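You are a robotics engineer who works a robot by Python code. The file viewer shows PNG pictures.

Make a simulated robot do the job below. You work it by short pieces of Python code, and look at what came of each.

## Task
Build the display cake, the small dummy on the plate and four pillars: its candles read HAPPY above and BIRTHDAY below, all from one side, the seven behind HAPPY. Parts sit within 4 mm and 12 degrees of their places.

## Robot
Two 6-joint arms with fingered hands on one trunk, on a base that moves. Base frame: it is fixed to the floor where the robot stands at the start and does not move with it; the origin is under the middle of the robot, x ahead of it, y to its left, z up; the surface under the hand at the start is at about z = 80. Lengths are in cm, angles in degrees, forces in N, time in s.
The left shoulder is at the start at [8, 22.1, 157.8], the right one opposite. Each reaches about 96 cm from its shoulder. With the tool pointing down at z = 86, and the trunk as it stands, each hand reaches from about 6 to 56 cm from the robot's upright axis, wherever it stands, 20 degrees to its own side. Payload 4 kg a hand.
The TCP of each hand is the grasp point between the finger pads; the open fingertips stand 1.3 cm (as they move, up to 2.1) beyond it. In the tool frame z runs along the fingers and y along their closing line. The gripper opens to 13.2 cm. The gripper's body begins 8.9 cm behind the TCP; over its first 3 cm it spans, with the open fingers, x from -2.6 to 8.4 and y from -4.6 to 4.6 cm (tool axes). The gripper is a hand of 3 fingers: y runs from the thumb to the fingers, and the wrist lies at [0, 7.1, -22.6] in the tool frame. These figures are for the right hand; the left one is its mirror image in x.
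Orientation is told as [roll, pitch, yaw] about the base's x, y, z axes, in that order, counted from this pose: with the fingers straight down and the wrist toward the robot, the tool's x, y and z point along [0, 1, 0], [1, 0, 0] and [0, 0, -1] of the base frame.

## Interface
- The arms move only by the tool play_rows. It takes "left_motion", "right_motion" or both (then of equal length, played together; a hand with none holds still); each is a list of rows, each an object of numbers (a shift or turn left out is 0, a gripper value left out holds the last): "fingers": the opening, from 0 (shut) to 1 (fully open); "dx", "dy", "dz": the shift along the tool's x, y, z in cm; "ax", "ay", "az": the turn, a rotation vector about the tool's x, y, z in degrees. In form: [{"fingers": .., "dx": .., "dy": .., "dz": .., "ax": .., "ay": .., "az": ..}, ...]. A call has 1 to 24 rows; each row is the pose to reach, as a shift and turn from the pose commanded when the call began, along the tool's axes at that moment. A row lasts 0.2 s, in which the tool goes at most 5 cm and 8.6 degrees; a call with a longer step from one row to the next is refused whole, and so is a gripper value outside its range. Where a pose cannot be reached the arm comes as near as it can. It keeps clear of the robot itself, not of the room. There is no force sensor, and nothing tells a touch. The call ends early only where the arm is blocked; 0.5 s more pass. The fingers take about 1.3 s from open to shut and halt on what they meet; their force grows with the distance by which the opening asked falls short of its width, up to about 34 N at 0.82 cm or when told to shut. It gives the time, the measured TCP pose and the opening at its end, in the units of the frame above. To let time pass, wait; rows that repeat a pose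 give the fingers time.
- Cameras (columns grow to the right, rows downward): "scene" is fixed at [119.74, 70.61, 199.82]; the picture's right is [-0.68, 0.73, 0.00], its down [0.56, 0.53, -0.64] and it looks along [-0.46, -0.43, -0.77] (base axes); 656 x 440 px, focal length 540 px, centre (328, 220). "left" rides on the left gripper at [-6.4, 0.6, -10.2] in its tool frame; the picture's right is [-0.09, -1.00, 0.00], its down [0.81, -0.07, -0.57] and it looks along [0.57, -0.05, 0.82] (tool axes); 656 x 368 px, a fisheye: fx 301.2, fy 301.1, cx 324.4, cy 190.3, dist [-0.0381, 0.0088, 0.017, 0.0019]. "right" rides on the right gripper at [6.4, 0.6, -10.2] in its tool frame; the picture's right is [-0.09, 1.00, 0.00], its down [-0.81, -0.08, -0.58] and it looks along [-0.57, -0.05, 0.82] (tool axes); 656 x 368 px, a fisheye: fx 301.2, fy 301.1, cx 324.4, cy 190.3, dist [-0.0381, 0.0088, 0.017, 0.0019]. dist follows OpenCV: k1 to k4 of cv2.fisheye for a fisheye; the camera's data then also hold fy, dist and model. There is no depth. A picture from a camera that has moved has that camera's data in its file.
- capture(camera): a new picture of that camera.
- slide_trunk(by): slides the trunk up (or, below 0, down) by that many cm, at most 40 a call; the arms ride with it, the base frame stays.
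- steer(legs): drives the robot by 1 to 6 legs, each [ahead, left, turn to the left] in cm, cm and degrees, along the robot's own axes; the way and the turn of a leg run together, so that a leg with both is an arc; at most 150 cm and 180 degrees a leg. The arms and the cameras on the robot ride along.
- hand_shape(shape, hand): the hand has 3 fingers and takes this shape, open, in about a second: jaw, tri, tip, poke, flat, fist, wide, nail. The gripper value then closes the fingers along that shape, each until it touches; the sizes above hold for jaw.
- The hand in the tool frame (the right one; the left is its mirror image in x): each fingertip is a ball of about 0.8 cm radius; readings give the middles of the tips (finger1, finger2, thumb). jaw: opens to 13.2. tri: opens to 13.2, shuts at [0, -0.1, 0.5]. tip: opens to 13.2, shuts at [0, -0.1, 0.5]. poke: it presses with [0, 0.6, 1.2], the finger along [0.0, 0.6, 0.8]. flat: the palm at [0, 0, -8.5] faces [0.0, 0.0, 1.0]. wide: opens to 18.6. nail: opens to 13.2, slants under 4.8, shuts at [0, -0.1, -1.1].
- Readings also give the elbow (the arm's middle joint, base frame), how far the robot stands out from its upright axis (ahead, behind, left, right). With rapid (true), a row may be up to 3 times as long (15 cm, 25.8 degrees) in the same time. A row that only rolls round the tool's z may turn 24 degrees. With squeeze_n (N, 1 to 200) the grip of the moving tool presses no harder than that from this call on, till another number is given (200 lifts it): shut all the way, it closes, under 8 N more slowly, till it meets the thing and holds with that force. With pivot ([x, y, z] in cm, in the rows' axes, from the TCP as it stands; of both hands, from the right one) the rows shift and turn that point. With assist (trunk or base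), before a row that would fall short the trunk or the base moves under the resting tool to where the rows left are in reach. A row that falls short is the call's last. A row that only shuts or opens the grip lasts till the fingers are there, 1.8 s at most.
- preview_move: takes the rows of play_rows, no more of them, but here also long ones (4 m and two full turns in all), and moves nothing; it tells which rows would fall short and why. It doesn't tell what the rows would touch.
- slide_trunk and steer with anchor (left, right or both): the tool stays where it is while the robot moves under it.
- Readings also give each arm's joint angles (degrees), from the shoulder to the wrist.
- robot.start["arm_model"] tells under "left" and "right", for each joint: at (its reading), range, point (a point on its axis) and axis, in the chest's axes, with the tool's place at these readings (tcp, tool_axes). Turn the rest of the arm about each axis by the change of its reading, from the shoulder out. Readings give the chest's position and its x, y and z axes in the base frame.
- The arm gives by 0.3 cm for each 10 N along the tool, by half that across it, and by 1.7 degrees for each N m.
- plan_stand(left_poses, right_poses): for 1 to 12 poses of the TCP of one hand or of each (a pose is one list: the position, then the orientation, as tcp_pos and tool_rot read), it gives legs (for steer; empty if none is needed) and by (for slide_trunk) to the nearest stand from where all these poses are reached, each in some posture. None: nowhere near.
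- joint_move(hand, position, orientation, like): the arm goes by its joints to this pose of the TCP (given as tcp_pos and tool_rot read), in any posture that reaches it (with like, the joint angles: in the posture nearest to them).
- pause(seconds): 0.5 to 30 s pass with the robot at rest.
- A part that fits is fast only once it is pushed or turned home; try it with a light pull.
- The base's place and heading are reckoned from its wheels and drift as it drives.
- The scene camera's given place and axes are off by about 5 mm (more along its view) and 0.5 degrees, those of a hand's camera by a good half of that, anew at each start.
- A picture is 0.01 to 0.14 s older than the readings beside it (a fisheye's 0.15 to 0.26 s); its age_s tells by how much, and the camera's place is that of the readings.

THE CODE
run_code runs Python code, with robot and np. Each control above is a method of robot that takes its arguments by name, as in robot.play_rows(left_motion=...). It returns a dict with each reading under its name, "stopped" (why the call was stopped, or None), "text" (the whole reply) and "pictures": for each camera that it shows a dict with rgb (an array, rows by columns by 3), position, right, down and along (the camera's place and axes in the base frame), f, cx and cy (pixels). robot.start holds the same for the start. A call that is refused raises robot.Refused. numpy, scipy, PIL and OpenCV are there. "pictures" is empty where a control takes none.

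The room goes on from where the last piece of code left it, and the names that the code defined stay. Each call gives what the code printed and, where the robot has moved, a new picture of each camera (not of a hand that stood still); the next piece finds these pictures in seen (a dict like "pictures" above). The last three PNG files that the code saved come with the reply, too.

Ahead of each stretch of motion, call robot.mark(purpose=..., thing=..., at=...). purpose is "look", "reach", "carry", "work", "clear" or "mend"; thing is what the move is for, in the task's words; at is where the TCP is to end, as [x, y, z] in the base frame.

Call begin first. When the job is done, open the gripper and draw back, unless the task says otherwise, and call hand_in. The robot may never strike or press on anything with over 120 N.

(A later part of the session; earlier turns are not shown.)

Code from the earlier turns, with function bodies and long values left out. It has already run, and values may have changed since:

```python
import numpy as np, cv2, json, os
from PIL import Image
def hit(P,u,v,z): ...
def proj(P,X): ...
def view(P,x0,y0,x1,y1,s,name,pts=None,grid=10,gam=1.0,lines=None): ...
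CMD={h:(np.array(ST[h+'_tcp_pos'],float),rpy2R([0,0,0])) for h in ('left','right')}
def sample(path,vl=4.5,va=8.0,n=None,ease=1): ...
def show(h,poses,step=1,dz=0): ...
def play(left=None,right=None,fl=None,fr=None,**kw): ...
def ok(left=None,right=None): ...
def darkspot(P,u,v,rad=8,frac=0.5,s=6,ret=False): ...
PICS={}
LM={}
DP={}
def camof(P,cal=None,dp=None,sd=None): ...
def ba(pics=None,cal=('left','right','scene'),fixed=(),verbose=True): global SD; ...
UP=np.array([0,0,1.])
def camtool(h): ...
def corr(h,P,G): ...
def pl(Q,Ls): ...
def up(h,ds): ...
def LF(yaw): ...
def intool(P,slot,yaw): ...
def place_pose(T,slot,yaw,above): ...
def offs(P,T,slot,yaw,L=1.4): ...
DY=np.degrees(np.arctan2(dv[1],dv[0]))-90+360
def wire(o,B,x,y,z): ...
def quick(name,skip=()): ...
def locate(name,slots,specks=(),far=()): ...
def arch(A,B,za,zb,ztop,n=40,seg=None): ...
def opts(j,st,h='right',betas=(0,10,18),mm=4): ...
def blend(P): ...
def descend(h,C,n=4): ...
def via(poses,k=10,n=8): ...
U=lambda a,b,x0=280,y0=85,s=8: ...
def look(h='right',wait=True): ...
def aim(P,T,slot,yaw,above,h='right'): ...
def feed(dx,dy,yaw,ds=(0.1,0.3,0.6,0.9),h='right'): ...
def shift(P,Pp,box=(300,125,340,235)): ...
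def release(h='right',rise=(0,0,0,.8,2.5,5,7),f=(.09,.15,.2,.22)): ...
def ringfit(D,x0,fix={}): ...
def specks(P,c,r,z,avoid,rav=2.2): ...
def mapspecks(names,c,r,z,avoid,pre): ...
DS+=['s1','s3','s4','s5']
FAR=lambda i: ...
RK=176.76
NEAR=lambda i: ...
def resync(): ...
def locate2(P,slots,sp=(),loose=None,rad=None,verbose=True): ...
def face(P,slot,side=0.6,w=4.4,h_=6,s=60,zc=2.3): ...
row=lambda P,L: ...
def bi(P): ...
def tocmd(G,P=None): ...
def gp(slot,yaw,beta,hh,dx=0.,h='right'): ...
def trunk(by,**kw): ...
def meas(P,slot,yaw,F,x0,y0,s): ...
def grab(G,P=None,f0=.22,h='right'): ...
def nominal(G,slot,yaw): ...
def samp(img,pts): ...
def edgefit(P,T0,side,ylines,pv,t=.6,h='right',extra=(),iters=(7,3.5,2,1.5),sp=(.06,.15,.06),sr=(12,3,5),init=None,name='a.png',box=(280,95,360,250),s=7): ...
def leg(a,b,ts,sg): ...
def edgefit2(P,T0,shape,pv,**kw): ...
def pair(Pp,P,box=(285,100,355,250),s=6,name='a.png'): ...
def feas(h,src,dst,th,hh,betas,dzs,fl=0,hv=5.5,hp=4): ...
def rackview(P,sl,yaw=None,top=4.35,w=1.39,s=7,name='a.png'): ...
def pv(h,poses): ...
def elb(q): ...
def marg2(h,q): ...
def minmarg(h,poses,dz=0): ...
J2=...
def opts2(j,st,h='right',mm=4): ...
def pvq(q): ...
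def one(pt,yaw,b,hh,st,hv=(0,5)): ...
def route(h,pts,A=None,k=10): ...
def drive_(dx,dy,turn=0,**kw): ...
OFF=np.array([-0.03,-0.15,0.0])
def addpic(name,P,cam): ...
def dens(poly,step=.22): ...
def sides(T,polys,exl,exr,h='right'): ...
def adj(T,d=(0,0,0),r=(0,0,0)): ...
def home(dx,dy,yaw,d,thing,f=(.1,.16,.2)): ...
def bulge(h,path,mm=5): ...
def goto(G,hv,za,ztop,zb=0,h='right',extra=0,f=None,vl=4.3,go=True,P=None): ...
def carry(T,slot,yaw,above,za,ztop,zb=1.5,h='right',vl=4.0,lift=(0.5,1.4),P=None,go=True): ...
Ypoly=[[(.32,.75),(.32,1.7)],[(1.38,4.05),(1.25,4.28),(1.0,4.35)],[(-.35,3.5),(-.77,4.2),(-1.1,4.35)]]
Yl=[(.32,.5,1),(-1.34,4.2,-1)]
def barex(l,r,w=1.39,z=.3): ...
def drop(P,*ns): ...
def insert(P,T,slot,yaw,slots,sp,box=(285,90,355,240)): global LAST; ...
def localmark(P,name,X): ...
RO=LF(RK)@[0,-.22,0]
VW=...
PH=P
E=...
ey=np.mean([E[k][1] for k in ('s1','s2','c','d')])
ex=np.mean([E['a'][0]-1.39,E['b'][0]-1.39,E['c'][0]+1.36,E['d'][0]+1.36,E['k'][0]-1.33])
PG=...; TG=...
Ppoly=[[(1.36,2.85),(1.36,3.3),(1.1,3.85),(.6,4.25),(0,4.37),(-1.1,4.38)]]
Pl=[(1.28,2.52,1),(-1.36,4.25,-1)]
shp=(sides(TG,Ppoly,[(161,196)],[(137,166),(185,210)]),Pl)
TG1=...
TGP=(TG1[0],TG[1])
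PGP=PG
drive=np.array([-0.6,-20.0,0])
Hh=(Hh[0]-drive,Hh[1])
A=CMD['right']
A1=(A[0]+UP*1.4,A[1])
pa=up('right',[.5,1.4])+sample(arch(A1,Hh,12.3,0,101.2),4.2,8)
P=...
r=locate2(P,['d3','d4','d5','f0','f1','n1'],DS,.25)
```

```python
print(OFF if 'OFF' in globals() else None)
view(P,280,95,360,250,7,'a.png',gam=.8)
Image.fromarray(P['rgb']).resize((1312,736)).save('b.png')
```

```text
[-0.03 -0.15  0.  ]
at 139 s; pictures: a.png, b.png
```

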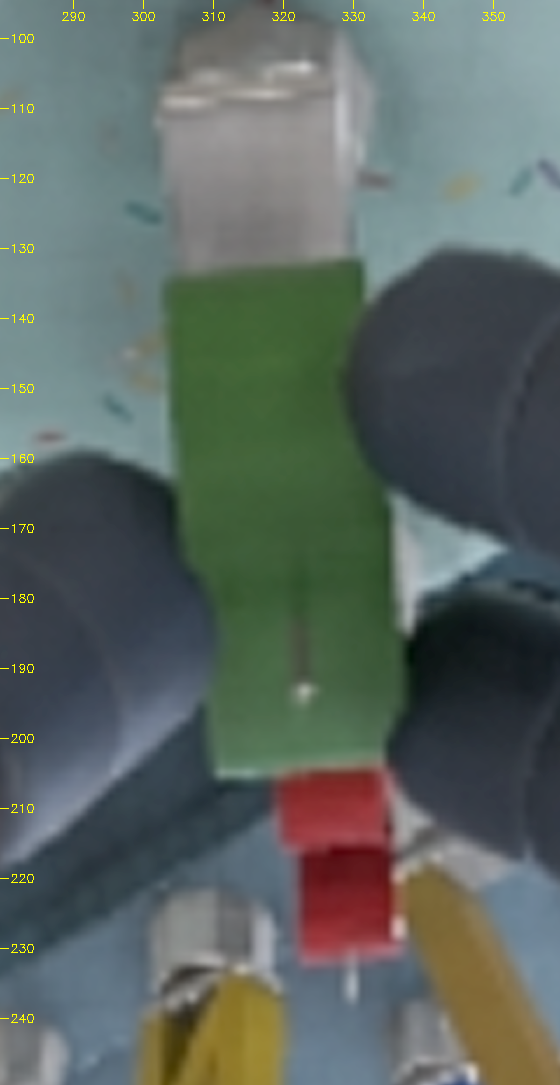

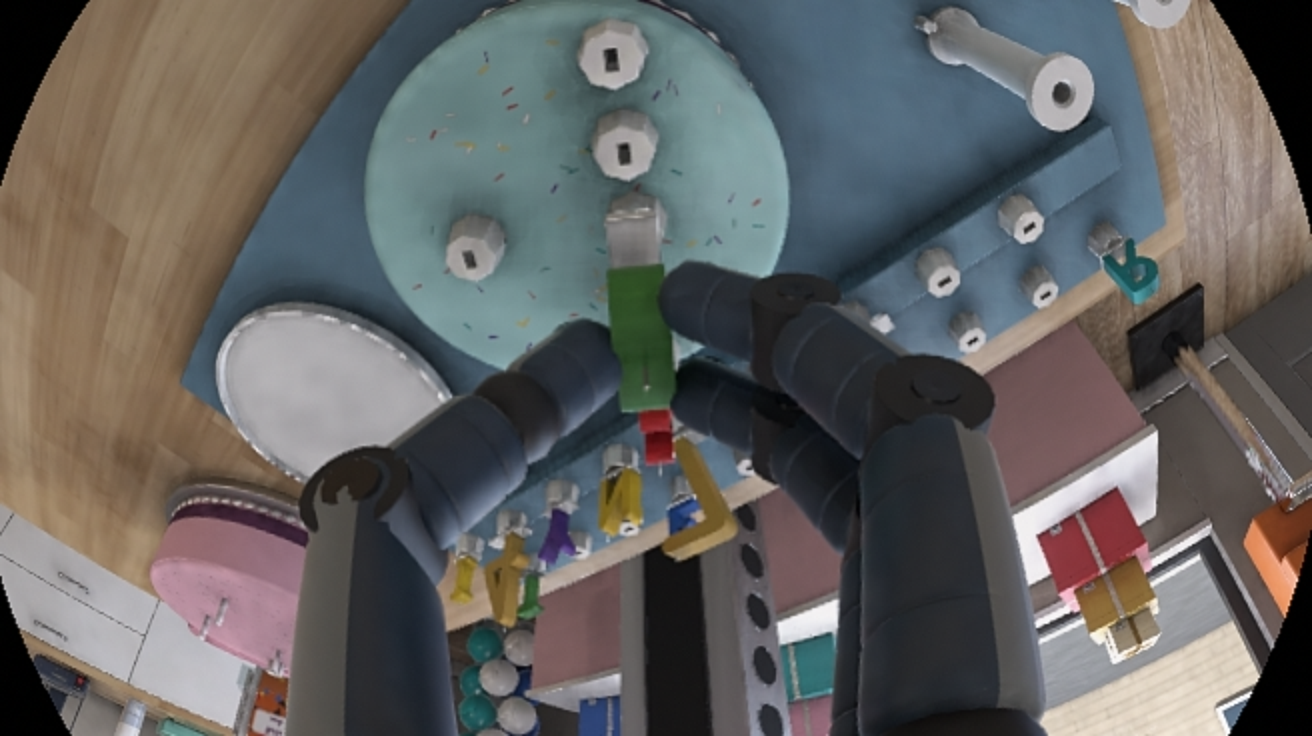

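```python
print(Ppoly,Pl)
Image.fromarray(np.hstack([view(P,292,95,342,145,14,None,gam=.9),view(PGP,292,95,342,145,14,None,gam=.9)])).save('a.png')
```

```text
[[(1.36, 2.85), (1.36, 3.3), (1.1, 3.85), (0.6, 4.25), (0, 4.37), (-1.1, 4.38)]] [(1.28, 2.52, 1), (-1.36, 4.25, -1)]
at 139 s; pictures: a.png
```

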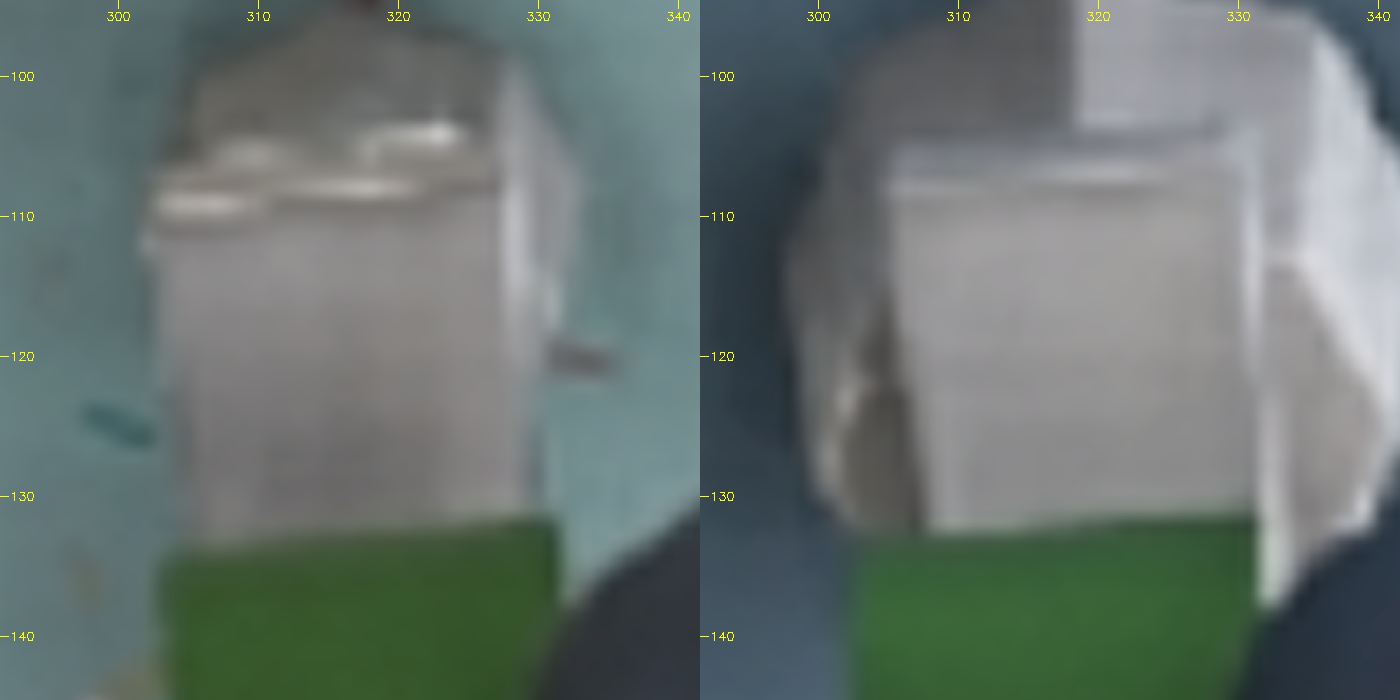

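```python
shp=(sides(TGP,Ppoly,[(161,196)],[(137,166),(185,210)]),Pl)
TP=edgefit(P,TGP,*shp,(0,0,3.9),t=.603,extra=barex((302.4,109.6),(329.4,107.6)),sp=(.05,.15,.05),iters=(5,3,1.5,1.5))
offs(P,TP,LM['d3'],DY)
Q=camtool('right');print([proj(Q,TP[0]+TP[1]@np.array(m)) for m in [(1.39,.645,.3),(1.39,-.645,.3)]])
print(DY,CMD['right'][0])
```

```text
fit [-0.02  0.01 -0.07  2.04  1.87 -1.33 -0.07 -0.26] tip sd [0.08 0.03 0.04] used 26 / 26 side res [ 0.1 -0.3 -0.1 -0.3 -0.2 -0.2 -0.1 -0.1 -0.1 -0.1 -0.1 -0.  -0.1 -0.1]
base [-0.31 -0.39  6.96] tip [-0.36 -0.35  5.56] turn [ 1.83  2.22 -1.73]
[array([302.77, 109.73]), array([328.98, 107.3 ])]
231.88619131253395 [ 58.54 -21.4  100.84]
at 139 s; pictures: a.png
```

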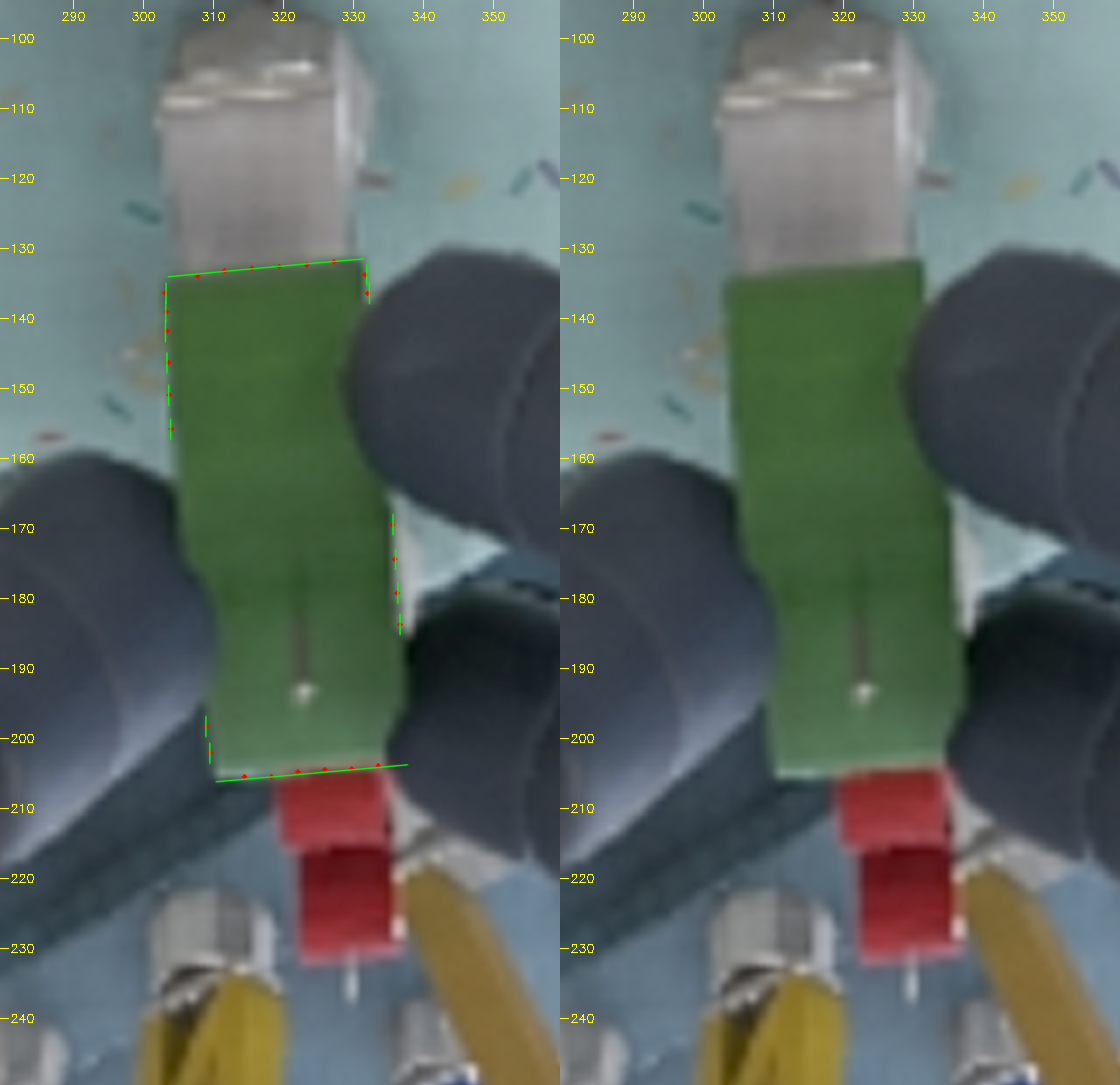

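```python
robot.mark(purpose='carry',thing='second P candle',at=[float(x) for x in place_pose(TP,LM['d3'],DY,0)[0]])
P,o=insert(P,TP,'d3',DY,['d4','d5'],DS)
```

```text
move [ 0.44  0.34 -4.85] [-2.81 -0.61  1.73]
right t 139.9 at [ 58.86 -21.03  95.99] [-6.3, -2.2, -127.2] err [-0.12  0.03  0.  ] [-0.04  0.05 -0.08] gap 0.83 q [ 38.  37.  53.  38. -95.  92.] chest [2.93, 32.04, 150.77]
R44 specks 11 marks 13 rms 0.14 DP [ 0.05  0.15 -0.03  0.01  0.01  0.05] sd [0.03 0.03 0.04]
base [ 0.07 -0.2   2.03] tip [ 0.07 -0.2   0.63] turn [ 0.07  0.02 -0.16]
right t 141.9 at [ 58.96 -20.78  94.93] [-6.3, -2.2, -127.2] err [-0.06  0.16  0.05] [-0.04  0.05 -0.08] gap 0.85 q [ 38.  37.  50.  38. -94.  91.] chest [2.92, 32.07, 150.77]
R45 specks 10 marks 12 rms 0.12 DP [ 0.09  0.08 -0.04  0.02 -0.    0.04] sd [0.03 0.03 0.04]
base [0.04 0.01 0.88] tip [ 0.04  0.01 -0.52] turn [ 0.13  0.08 -0.2 ]
at 142 s; pictures: scene, right, a.png
```

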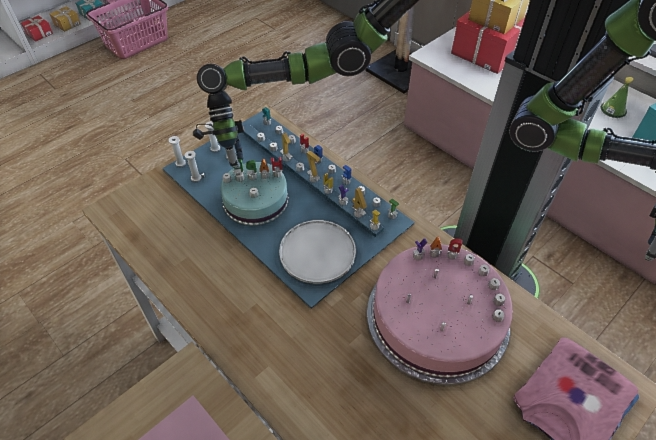

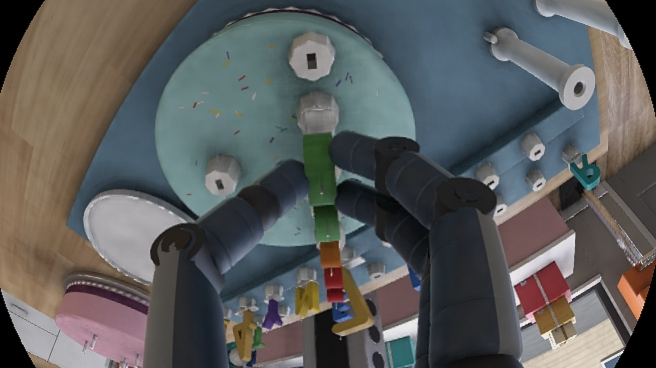

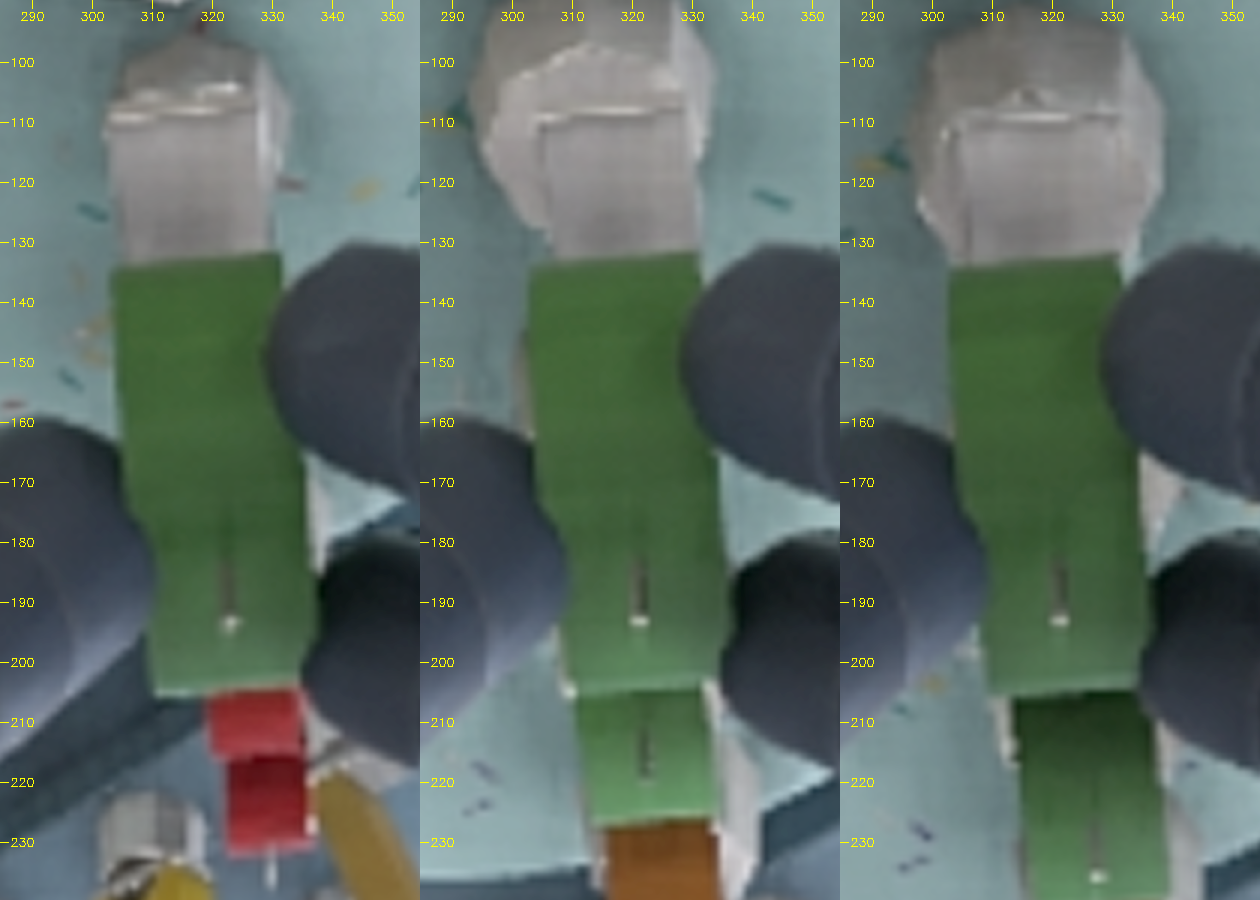

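```python
home(0,0,DY,o[2]+.08,'second P candle')
P=look();locate2(P,['d4','d5'],DS,.12);LAST=P
Q=camof(P)
view(P,270,80,370,260,6,'a.png',gam=.8,lines=pl(Q,wire(LM['d3'],LF(DY),(-1.39,1.39),(-.62,.62),(0.3,4.35))))
print(opts2('y',(2.5,32.2,-.8,150.8)) if 'y' in J2 else J2.keys())
```

```text
right t 143.6 at [ 59.07 -20.82  93.98] [-6.3, -2.2, -127.2] err [0.05 0.12 0.06] [-0.04  0.05 -0.08] gap 0.86 q [ 38.  38.  48.  38. -92.  90.] chest [2.91, 32.07, 150.77]
right t 145.1 at [ 59.08 -20.83  93.96] [-6.2, -2.2, -127.2] err [0.06 0.11 0.04] [-0.1  -0.03 -0.08] gap 2.57 q [ 38.  38.  48.  38. -92.  90.] chest [2.92, 32.06, 150.77]
  res R46 d5 [-0.99 -0.71]
  res R46 d5 [-1.85 -2.74]
  res R46 d5 [-1.85 -2.74]
R46 specks 15 marks 17 rms 0.59 DP [ 0.04  0.02 -0.06 -0.02  0.04  0.01] sd [0.03 0.02 0.04]
[(77, 0, 4, 4), (80, 0, 0, 4)]
at 146 s; pictures: scene, right, a.png
```

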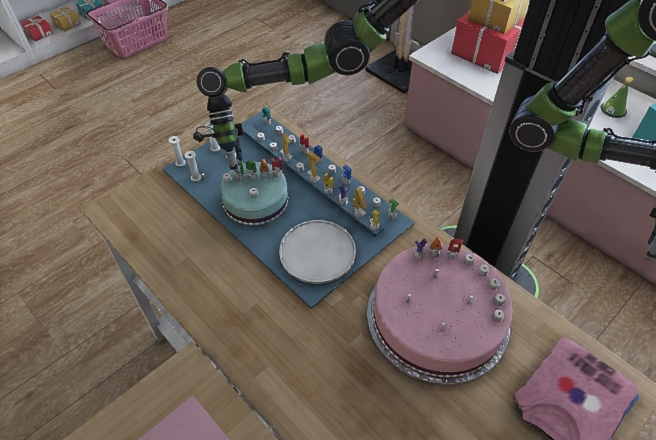

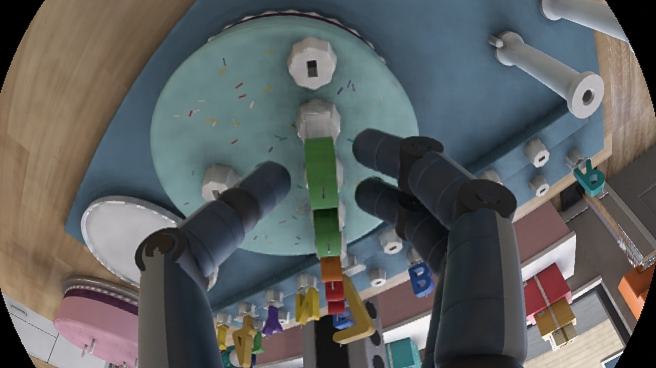

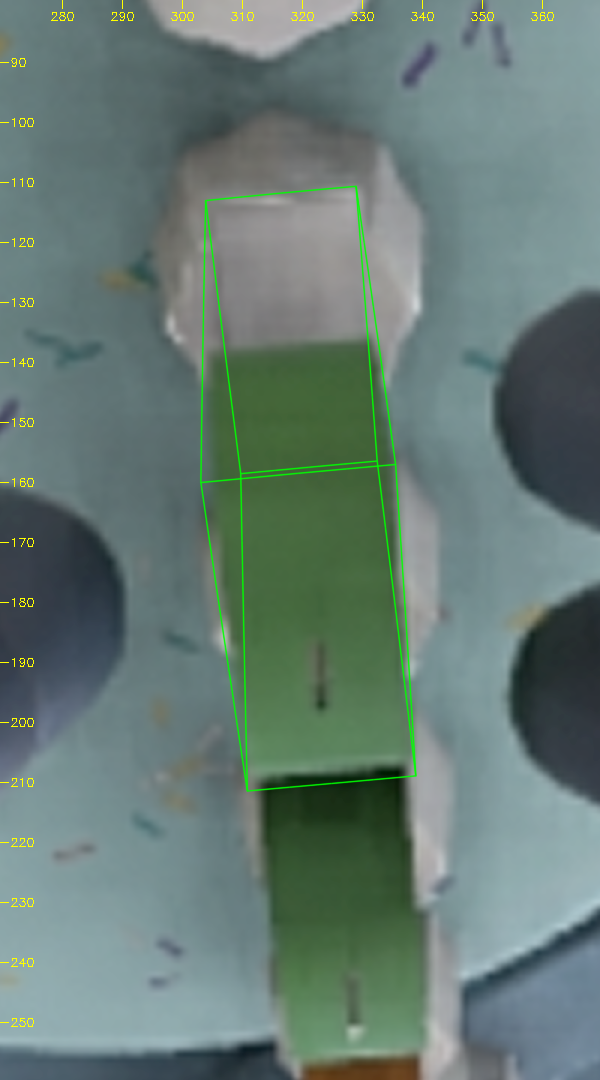

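```python
drop(P,'d5');ba([P['name']],cal=(),fixed=set(LM),verbose=False);print(DP[P['name']])
print(J2)
sl=FAR(6);print(sl,FAR(7),FAR(5))
G=gp(sl,RK,4,3.3,-.05)
pa=goto(G,5,4.5,99,zb=3,go=False)
print(ok(right=pa))
```

```text
[ 0.03  0.01 -0.04 -0.   -0.01  0.06]
{'p': (array([34.86, 10.2 , 82.63]), array([ 58.98, -20.79,  89.59]), np.float64(231.88619131253395), 3.9, (3, 6, 10)), 'y': (array([42.  ,  3.6 , 84.19]), array([ 61.81, -23.  ,  89.59]), np.float64(231.88619131253395), 3.3, (0, 4, 8)), 'Y': (array([34.51,  4.01, 82.63]), array([47.09, 33.39, 91.19]), np.float64(244.8543786731678), 3.3, (0, 4, 8)), 'A': (array([33.81, -8.37, 82.63]), array([43.53, 35.87, 91.19]), np.float64(225.43740234481015), 1.55, (0, 5, 10)), 'D': (array([ 32.76, -26.94,  82.63]), array([41.  , 39.39, 91.19]), np.float64(206.0148311048959), 4.0, (6, 10)), 'H': (array([ 33.11, -20.75,  82.63]), array([39.78, 43.56, 91.19]), np.float64(186.59120161530834), 2.35, (5, 12, 18)), 'T': (array([35.21, 16.39, 82.63]), array([40.02, 47.89, 91.19]), np.float64(167.17552107062752), 4.0, (0, 6)), 'R': (array([ 32.06, -39.32,  82.63]), array([41.68, 51.89, 91.19]), np.float64(147.75769566250926), 3.9, (4, 10)), 'I': (array([42.7 , 15.98, 84.19]), array([44.58, 55.12, 91.19]), np.float64(128.33858558830363), 4.0, (0, 6)), 'B': (array([ 33.46, -14.56,  82.63]), array([48.38, 57.2 , 91.19]), np.float64(108.92200636169476), 2.4, (10, 18))}
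[42.02  3.61 84.13] [42.38  9.8  84.13] [41.67 -2.58 84.13]
bulge 0 margin 6.0
0 [ 59.02 -20.93  96.02] [  -6.   -2. -127.] (array([ 37.,  38.,  51.,  38., -94.,  92.]), np.float64(20.7))
1 [ 57.67 -19.01  98.7 ] [  -6.   -2. -132.] (array([ 37.,  31.,  66.,  39., -98., 101.]), np.float64(16.8))
2 [ 55.29 -15.61  98.99] [  -6.   -2. -139.] (array([ 36.,  23.,  80.,  38., -97., 112.]), np.float64(18.2))
3 [ 52.9 -12.2  99. ] [  -5.   -2. -147.] (array([ 34.,  15.,  92.,  37., -94., 121.]), np.float64(21.2))
4 [50.51 -8.79 99.  ] [  -5.   -1. -155.] (array([ 32.,   7., 102.,  34., -90., 129.]), np.float64(25.2))
5 [48.12 -5.38 99.  ] [  -5.   -1. -163.] (array([ 30.,   0., 110.,  30., -85., 138.]), np.float64(29.8))
6 [45.73 -1.97 98.98] [  -4.   -1. -171.] (array([ 26.,  -7., 117.,  25., -80., 148.]), np.float64(24.0))
7 [43.41  1.33 98.05] [  -4.   -0. -178.] (array([ 21., -14., 122.,  18., -73., 158.]), np.float64(13.6))
8 [41.88  3.52 95.01] [ -4.  -0. 177.] (array([ 16., -19., 121.,  13., -64., 166.]), np.float64(6.1))
9 [41.81  3.62 92.92] [ -4.  -0. 177.] (array([ 16., -19., 118.,  13., -61., 165.]), np.float64(6.6))
right 10 rows (6.1, 8) every row is in reach
True
at 146 s; pictures: scene
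```

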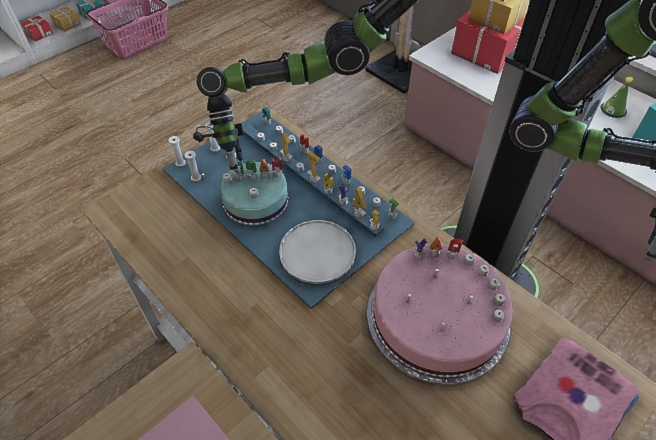

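```python
robot.mark(purpose='reach',thing='Y candle for HAPPY',at=[float(x) for x in G[0]])
goto(G,5,5.0,99,zb=3,f=.22)
P=look();LAST=P
Q=camof(P)
pts=[proj(Q,LM[n]) for n in ('f0','f1','n1')]+[proj(Q,x) for x in (NEAR(2),NEAR(5),NEAR(7),NEAR(8),FAR(3))]
view(P,0,0,656,368,2,'b.png',pts=pts,grid=50)
VW=rackview(P,sl)
```

```text
bulge 0 margin 6.0
right 10 rows (6.1, 8) every row is in reach
right t 148.8 at [41.49  3.89 92.7 ] [-3.9, -0.2, 176.7] err [-0.32  0.27 -0.22] [-0.17  0.16  0.02] gap 2.83 q [ 16. -20. 118.  13. -60. 166.] chest [2.84, 32.3, 150.76]
view origin 264 41 7
at 149 s; pictures: scene, right, b.png, a.png
```

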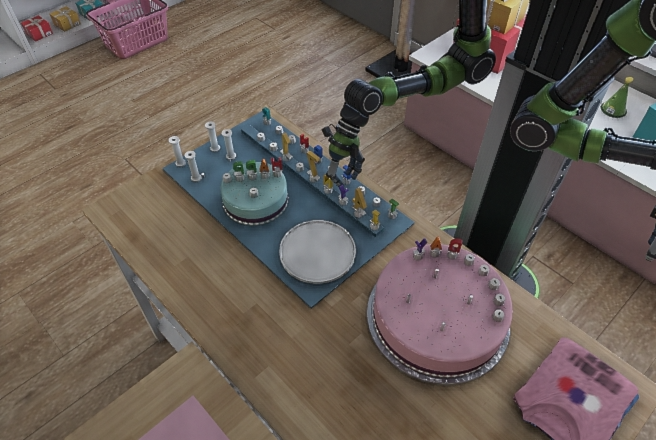

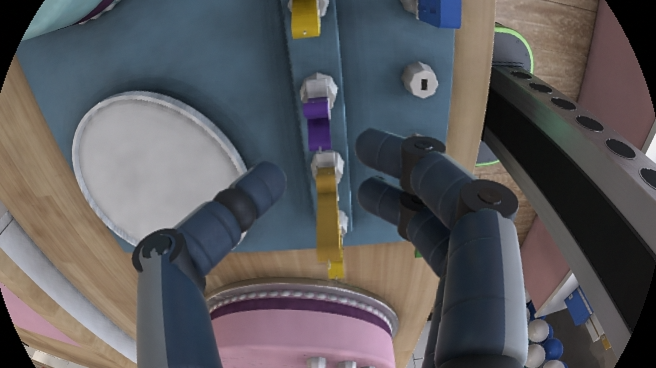

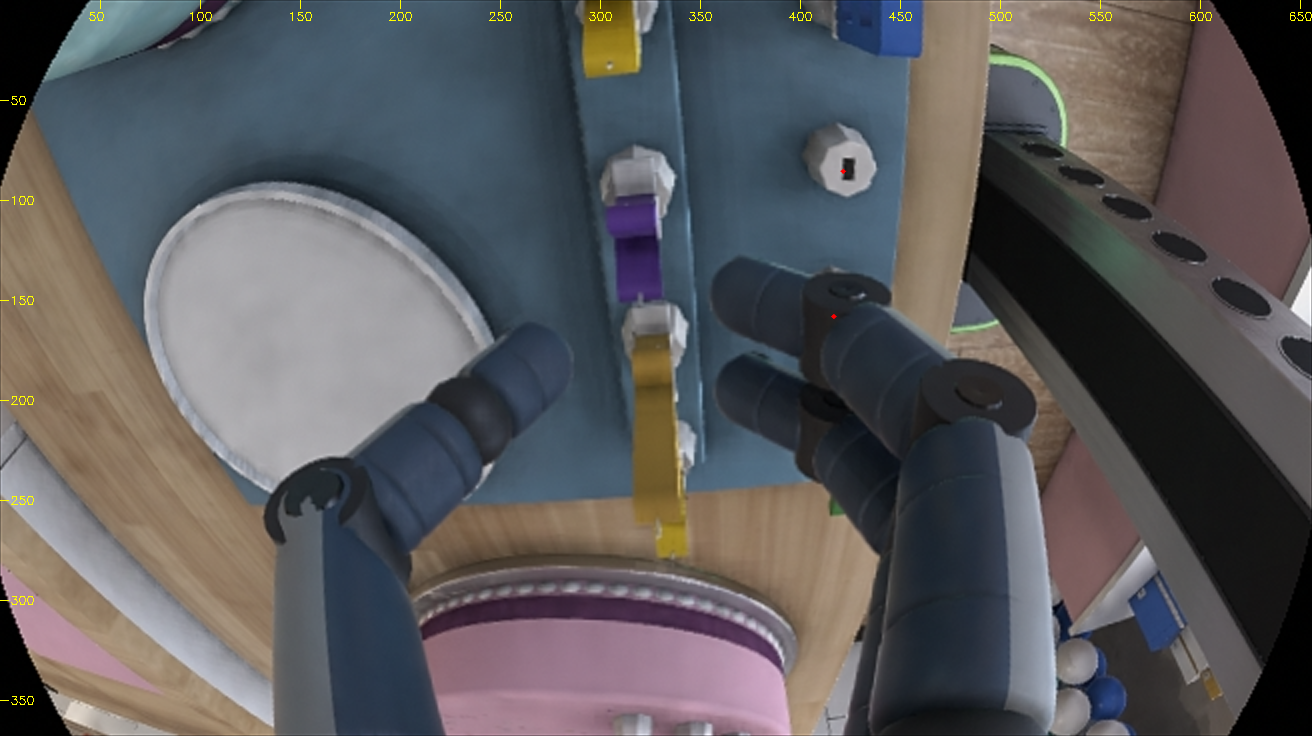

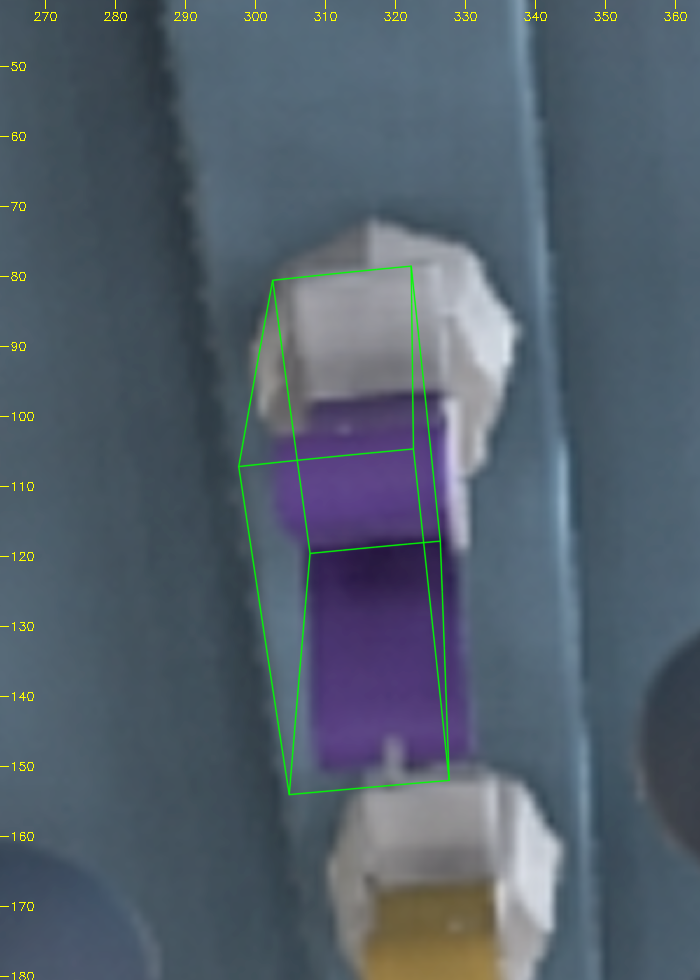

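```python
m=meas(P,sl,RK,{'barL':((290,284),.3),'barR':((443,271),.3),'farL':((316,772),4.15),'farR':((476,760),4.15),'nearL':((271,450),4.0),'nearR':((447,437),4.0),'wickN':((345,428),4.9)},*VW)
print(Ypoly,Yl)
u=darkspot(P,424,85,10);print(LF(RK).T@(hit(camof(P),*u,82.55)-NEAR(7)))
```

```text
barL [1.43 0.44 0.3 ]
barR [ 1.41 -0.9   0.3 ]
farL [-1.33  0.41  4.15]
farR [-1.35 -0.84  4.15]
nearL [1.34 0.41 4.  ]
nearR [ 1.31 -0.86  4.  ]
wickN [ 1.82 -0.2   4.9 ]
[[(0.32, 0.75), (0.32, 1.7)], [(1.38, 4.05), (1.25, 4.28), (1.0, 4.35)], [(-0.35, 3.5), (-0.77, 4.2), (-1.1, 4.35)]] [(0.32, 0.5, 1), (-1.34, 4.2, -1)]
[ 0.07 -0.2  -0.02]
at 149 s; pictures: none, as the robot has not moved
```

```python
sl=FAR(6)+LF(RK)@[0.02,-.22,0]
G=gp(sl,RK,4,3.3,-.05);print(tocmd(G,P)[0],minmarg('right',[tocmd(G,P)]))
grab(G,P)
PG=look(wait=False);TG=intool(PG,sl,RK)
shp=(sides(TG,Ypoly,[(176,200)],[(134,164)]),Yl)
TG2=edgefit(PG,TG,*shp,(0,0,3.3),t=.603,sp=(.15,.15,.1),sr=(2,2,4),iters=(5,3,1.5,1.5))
```

```text
[41.92  3.41 88.16] (10.0, 0)
right t 152.1 at [41.74  3.37 88.11] [-3.9, 0.3, 176.7] err [-0.18 -0.04 -0.05] [-0.3  -0.18 -0.03] gap 0.97 q [ 17. -20. 110.  16. -53. 162.] chest [2.84, 32.3, 150.76]
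[[1.13, 1.18, 0.58], [-1.29, 1.23, 0.43], [0.01, -1.25, 0.29]]
fit [-0.03  0.01 -0.04  0.04 -1.37 -3.72 -0.09 -0.17] tip sd [0.08 0.02 0.05] used 31 / 31 side res [-0.1  0.1  0.2 -0.2  0.2  0.   0.   0.1  0.3  0.1  0.4 -0.4 -0.2 -0.4 -0.1 -0.6  0.1 -0.  -0.2]
at 152 s; pictures: scene, right, a.png
```

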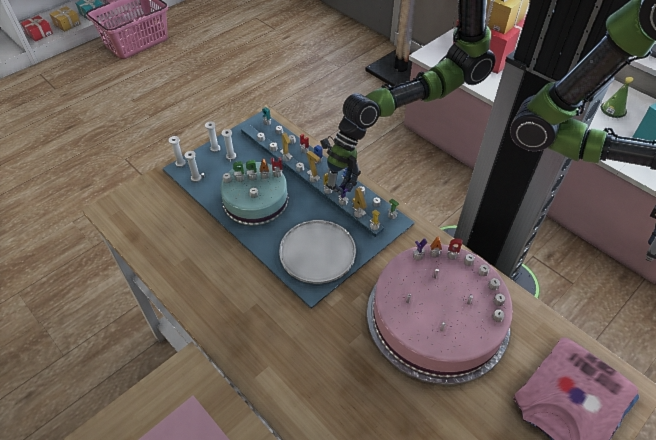

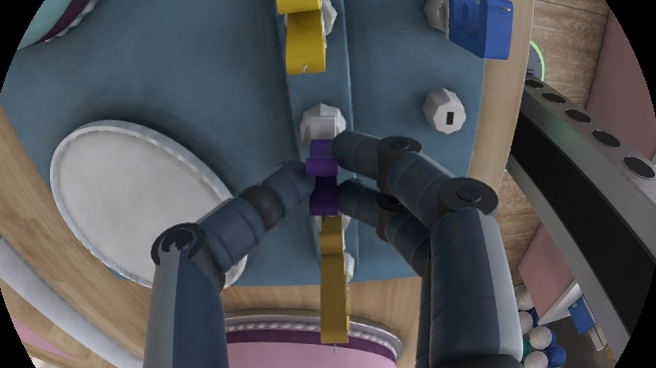

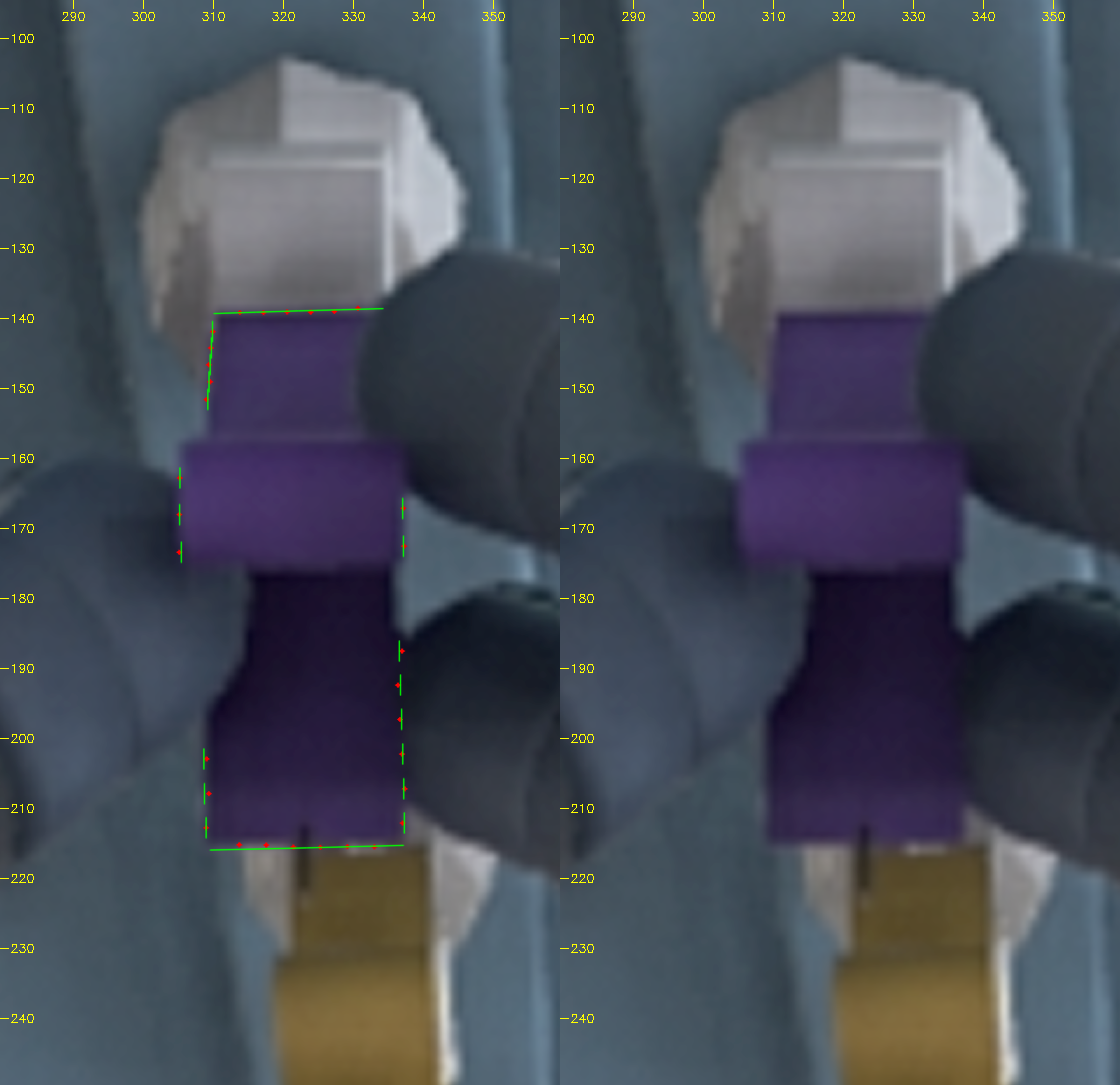

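```python
TY=TG2
robot.mark(purpose='carry',thing='Y candle for HAPPY',at=[float(x) for x in place_pose(TY,LM['d4'],DY,0)[0]])
pa=carry(TY,LM['d4'],DY,6.5,5,102,zb=0.8,P=PICS['R46'],go=False)
print(ok(right=pa))
```

```text
bulge 0 margin 8.3
0 [41.92  3.41 88.66] [ -4.   0. 177.] (array([ 17., -19., 110.,  15., -54., 162.]), np.float64(9.7))
1 [41.92  3.41 89.56] [ -4.   0. 177.] (array([ 17., -19., 112.,  15., -55., 163.]), np.float64(9.3))
2 [41.93  3.39 91.47] [ -4.   0. 177.] (array([ 17., -19., 115.,  15., -58., 164.]), np.float64(8.4))
3 [42.46  2.68 95.18] [ -4.   0. 178.] (array([ 18., -17., 120.,  16., -66., 162.]), np.float64(9.7))
4 [43.49  1.32 98.6 ] [  -4.    0. -179.] (array([ 21., -14., 123.,  19., -73., 159.]), np.float64(13.2))
5 [ 45.07  -0.78 101.31] [  -4.    0. -174.] (array([ 24.,  -8., 123.,  23., -81., 154.]), np.float64(18.4))
6 [ 47.31  -3.75 102.  ] [  -5.    0. -167.] (array([ 28.,  -2., 117.,  28., -86., 146.]), np.float64(26.4))
7 [ 49.61  -6.8  102.  ] [  -5.    0. -161.] (array([ 31.,   5., 110.,  33., -90., 138.]), np.float64(25.2))
8 [ 51.91  -9.86 102.  ] [  -5.    0. -154.] (array([ 33.,  11., 102.,  36., -93., 130.]), np.float64(21.9))
9 [ 54.22 -12.92 102.  ] [  -5.    0. -147.] (array([ 35.,  18.,  92.,  39., -96., 122.]), np.float64(19.2))
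10 [ 56.52 -15.97 102.  ] [  -5.    0. -140.] (array([ 36.,  25.,  82.,  40., -98., 114.]), np.float64(17.0))
11 [ 58.82 -19.02 101.82] [  -5.    0. -134.] (array([ 37.,  32.,  69.,  41., -99., 105.]), np.float64(15.9))
12 [ 61.07 -22.02 101.07] [  -5.    0. -127.] (array([ 38.,  42.,  52.,  40., -98.,  94.]), np.float64(17.2))
13 [ 61.96 -23.2  100.02] [  -5.    0. -124.] (array([ 38.,  47.,  40.,  40., -95.,  88.]), np.float64(20.0))
right 14 rows (8.4, 2) every row is in reach
True
at 152 s; pictures: scene
```

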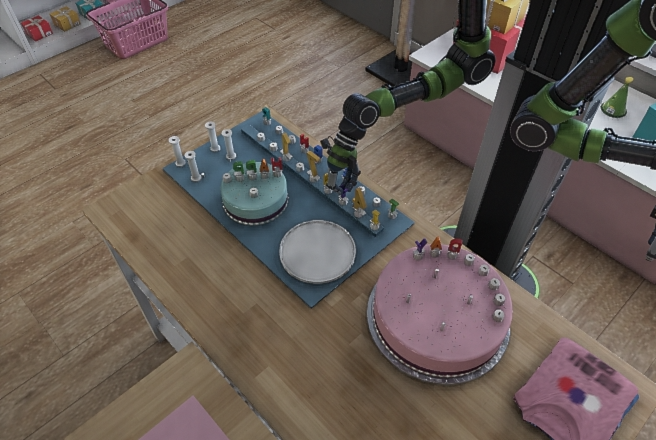

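```python
play(right=pa)
P=look();locate2(P,['d4','d5'],DS,.25);LAST=P
TY=edgefit(P,TG2,*shp,(0,0,3.3),t=.603,sp=(.05,.15,.05),sr=(12,2,5),iters=(5,3,1.5,1.5))
offs(P,TY,LM['d4'],DY)
Image.fromarray(np.hstack([view(P,292,100,342,150,14,None,gam=.9),view(PG,292,100,342,150,14,None,gam=.9)])).save('b.png')
```

```text
right t 156.2 at [ 61.89 -22.83  99.93] [-5.2, 0.2, -124.4] err [-0.07  0.37 -0.09] [-0.21 -0.06  0.09] gap 0.74 q [ 38.  44.  45.  40. -96.  89.] chest [2.93, 32.02, 150.77]
R49 specks 9 marks 11 rms 0.27 DP [ 0.    0.01 -0.09 -0.02  0.05  0.06] sd [0.08 0.07 0.09]
fit [ 0.06  0.07 -0.01 -4.88 -1.39 -2.14  0.02 -0.39] tip sd [0.08 0.01 0.04] used 29 / 31 side res [-0.1  0.   0.1  0.  -0.2  0.5  0.2  0.9  0.1  0.4 -0.4 -0.4 -0.4 -0.5  0.   0.  -0.1  0.1  0.3]
base [-0.05 -0.11  6.24] tip [-0.01 -0.24  4.85] turn [-5.02 -1.49 -2.14]
at 157 s; pictures: scene, right, a.png, b.png
```

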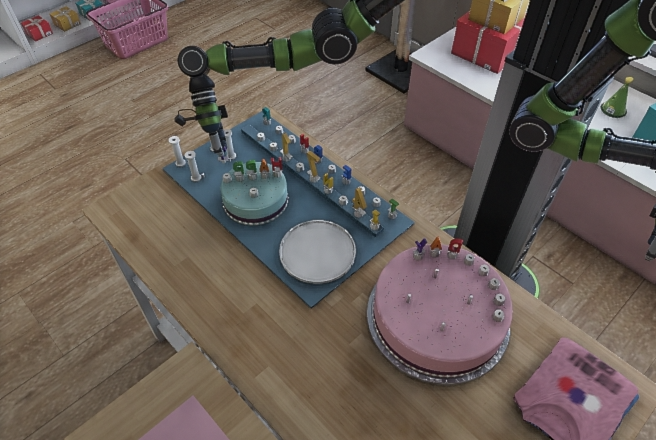

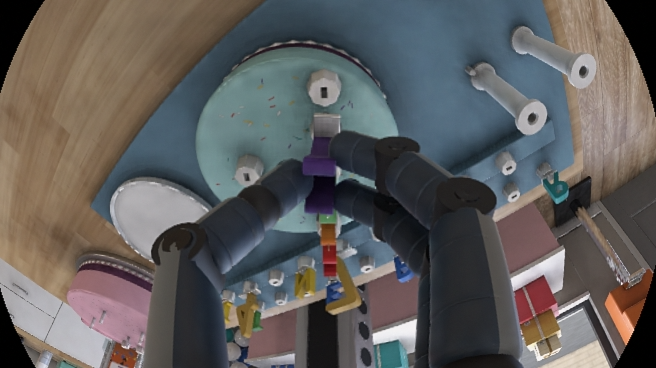

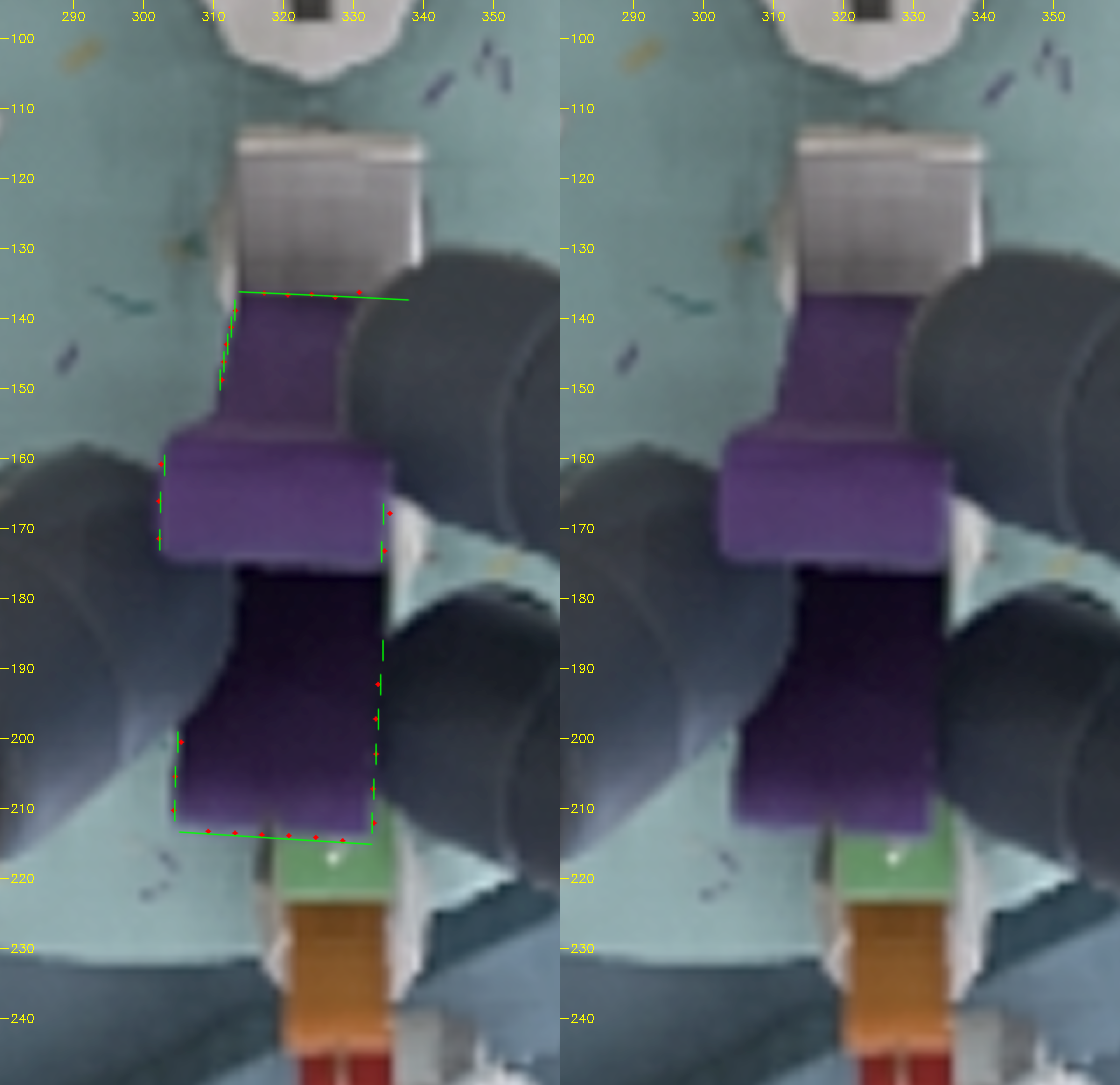

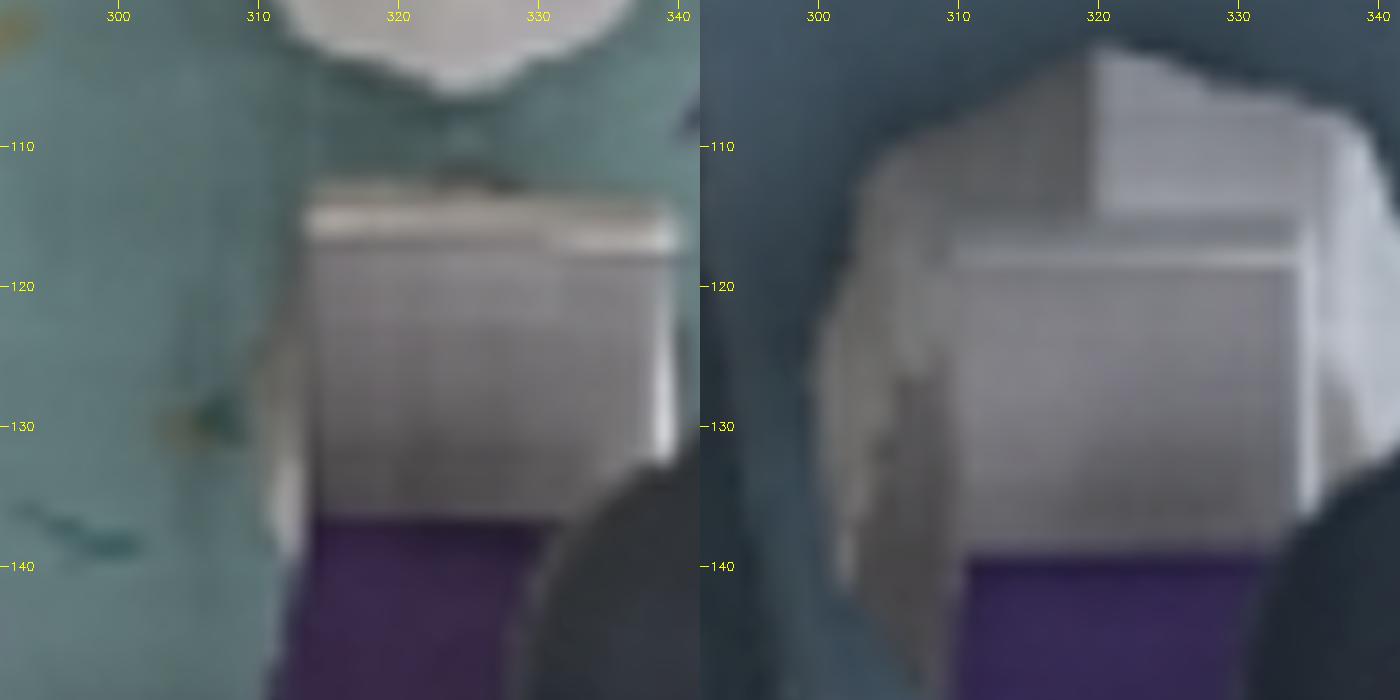

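```python
shp=(sides(TY,Ypoly,[(176,200)],[(134,166)]),Yl)
TG3=edgefit(PG,TG,*(sides(TG,Ypoly,[(176,200)],[(134,164)]),Yl),(0,0,3.3),t=.603,sp=(.15,.15,.1),sr=(2,1,4),extra=barex((309.3,116.7),(335.7,116.3)),iters=(5,3,1.5,1.5),name=None)
Q=camtool('right');print([proj(Q,TG3[0]+TG3[1]@np.array(m)) for m in [(1.39,.645,.3),(1.39,-.645,.3)]])
TY=edgefit(P,TG3,*shp,(0,0,3.3),t=.603,sp=(.05,.15,.05),sr=(12,2,5),extra=barex((313.3,114.5),(339.9,115.8)),iters=(5,3,1.5,1.5))
print([proj(Q,TY[0]+TY[1]@np.array(m)) for m in [(1.39,.645,.3),(1.39,-.645,.3)]])
offs(P,TY,LM['d4'],DY)
for ab in (2.1,0):
    C=corr('right',P,place_pose(TY,LM['d4'],DY,ab));show('right',[C])
```

```text
fit [ 0.02  0.01 -0.01 -0.24 -1.07 -4.22 -0.55  0.18] tip sd [0.06 0.01 0.05] used 31 / 31 side res [ 0.1  0.1  0.3  0.   0.   0.   0.2  0.1  0.1  0.1 -0.1 -0.6 -0.2 -0.4 -0.1 -0.9  0.4 -0.2 -0.1]
[array([308.66, 117.84]), array([335.32, 117.31])]
fit [ 0.05  0.07 -0.   -4.62 -1.66 -1.83 -0.3  -0.26] tip sd [0.07 0.01 0.04] used 29 / 31 side res [ 0.   0.   0.1 -0.  -0.1  0.4  0.3  0.9  0.1  0.4 -0.3 -0.5 -0.3 -0.5  0.  -0.  -0.1  0.1  0.2]
[array([313.07, 114.88]), array([339.87, 116.12])]
base [-0.   -0.12  6.27] tip [ 0.03 -0.25  4.88] turn [-5.07 -1.47 -2.31]
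0 [ 61.91 -23.43  95.85] [  -6.    6. -122.] None
0 [ 61.91 -23.43  93.75] [  -6.    6. -122.] None
at 157 s; pictures: a.png
```

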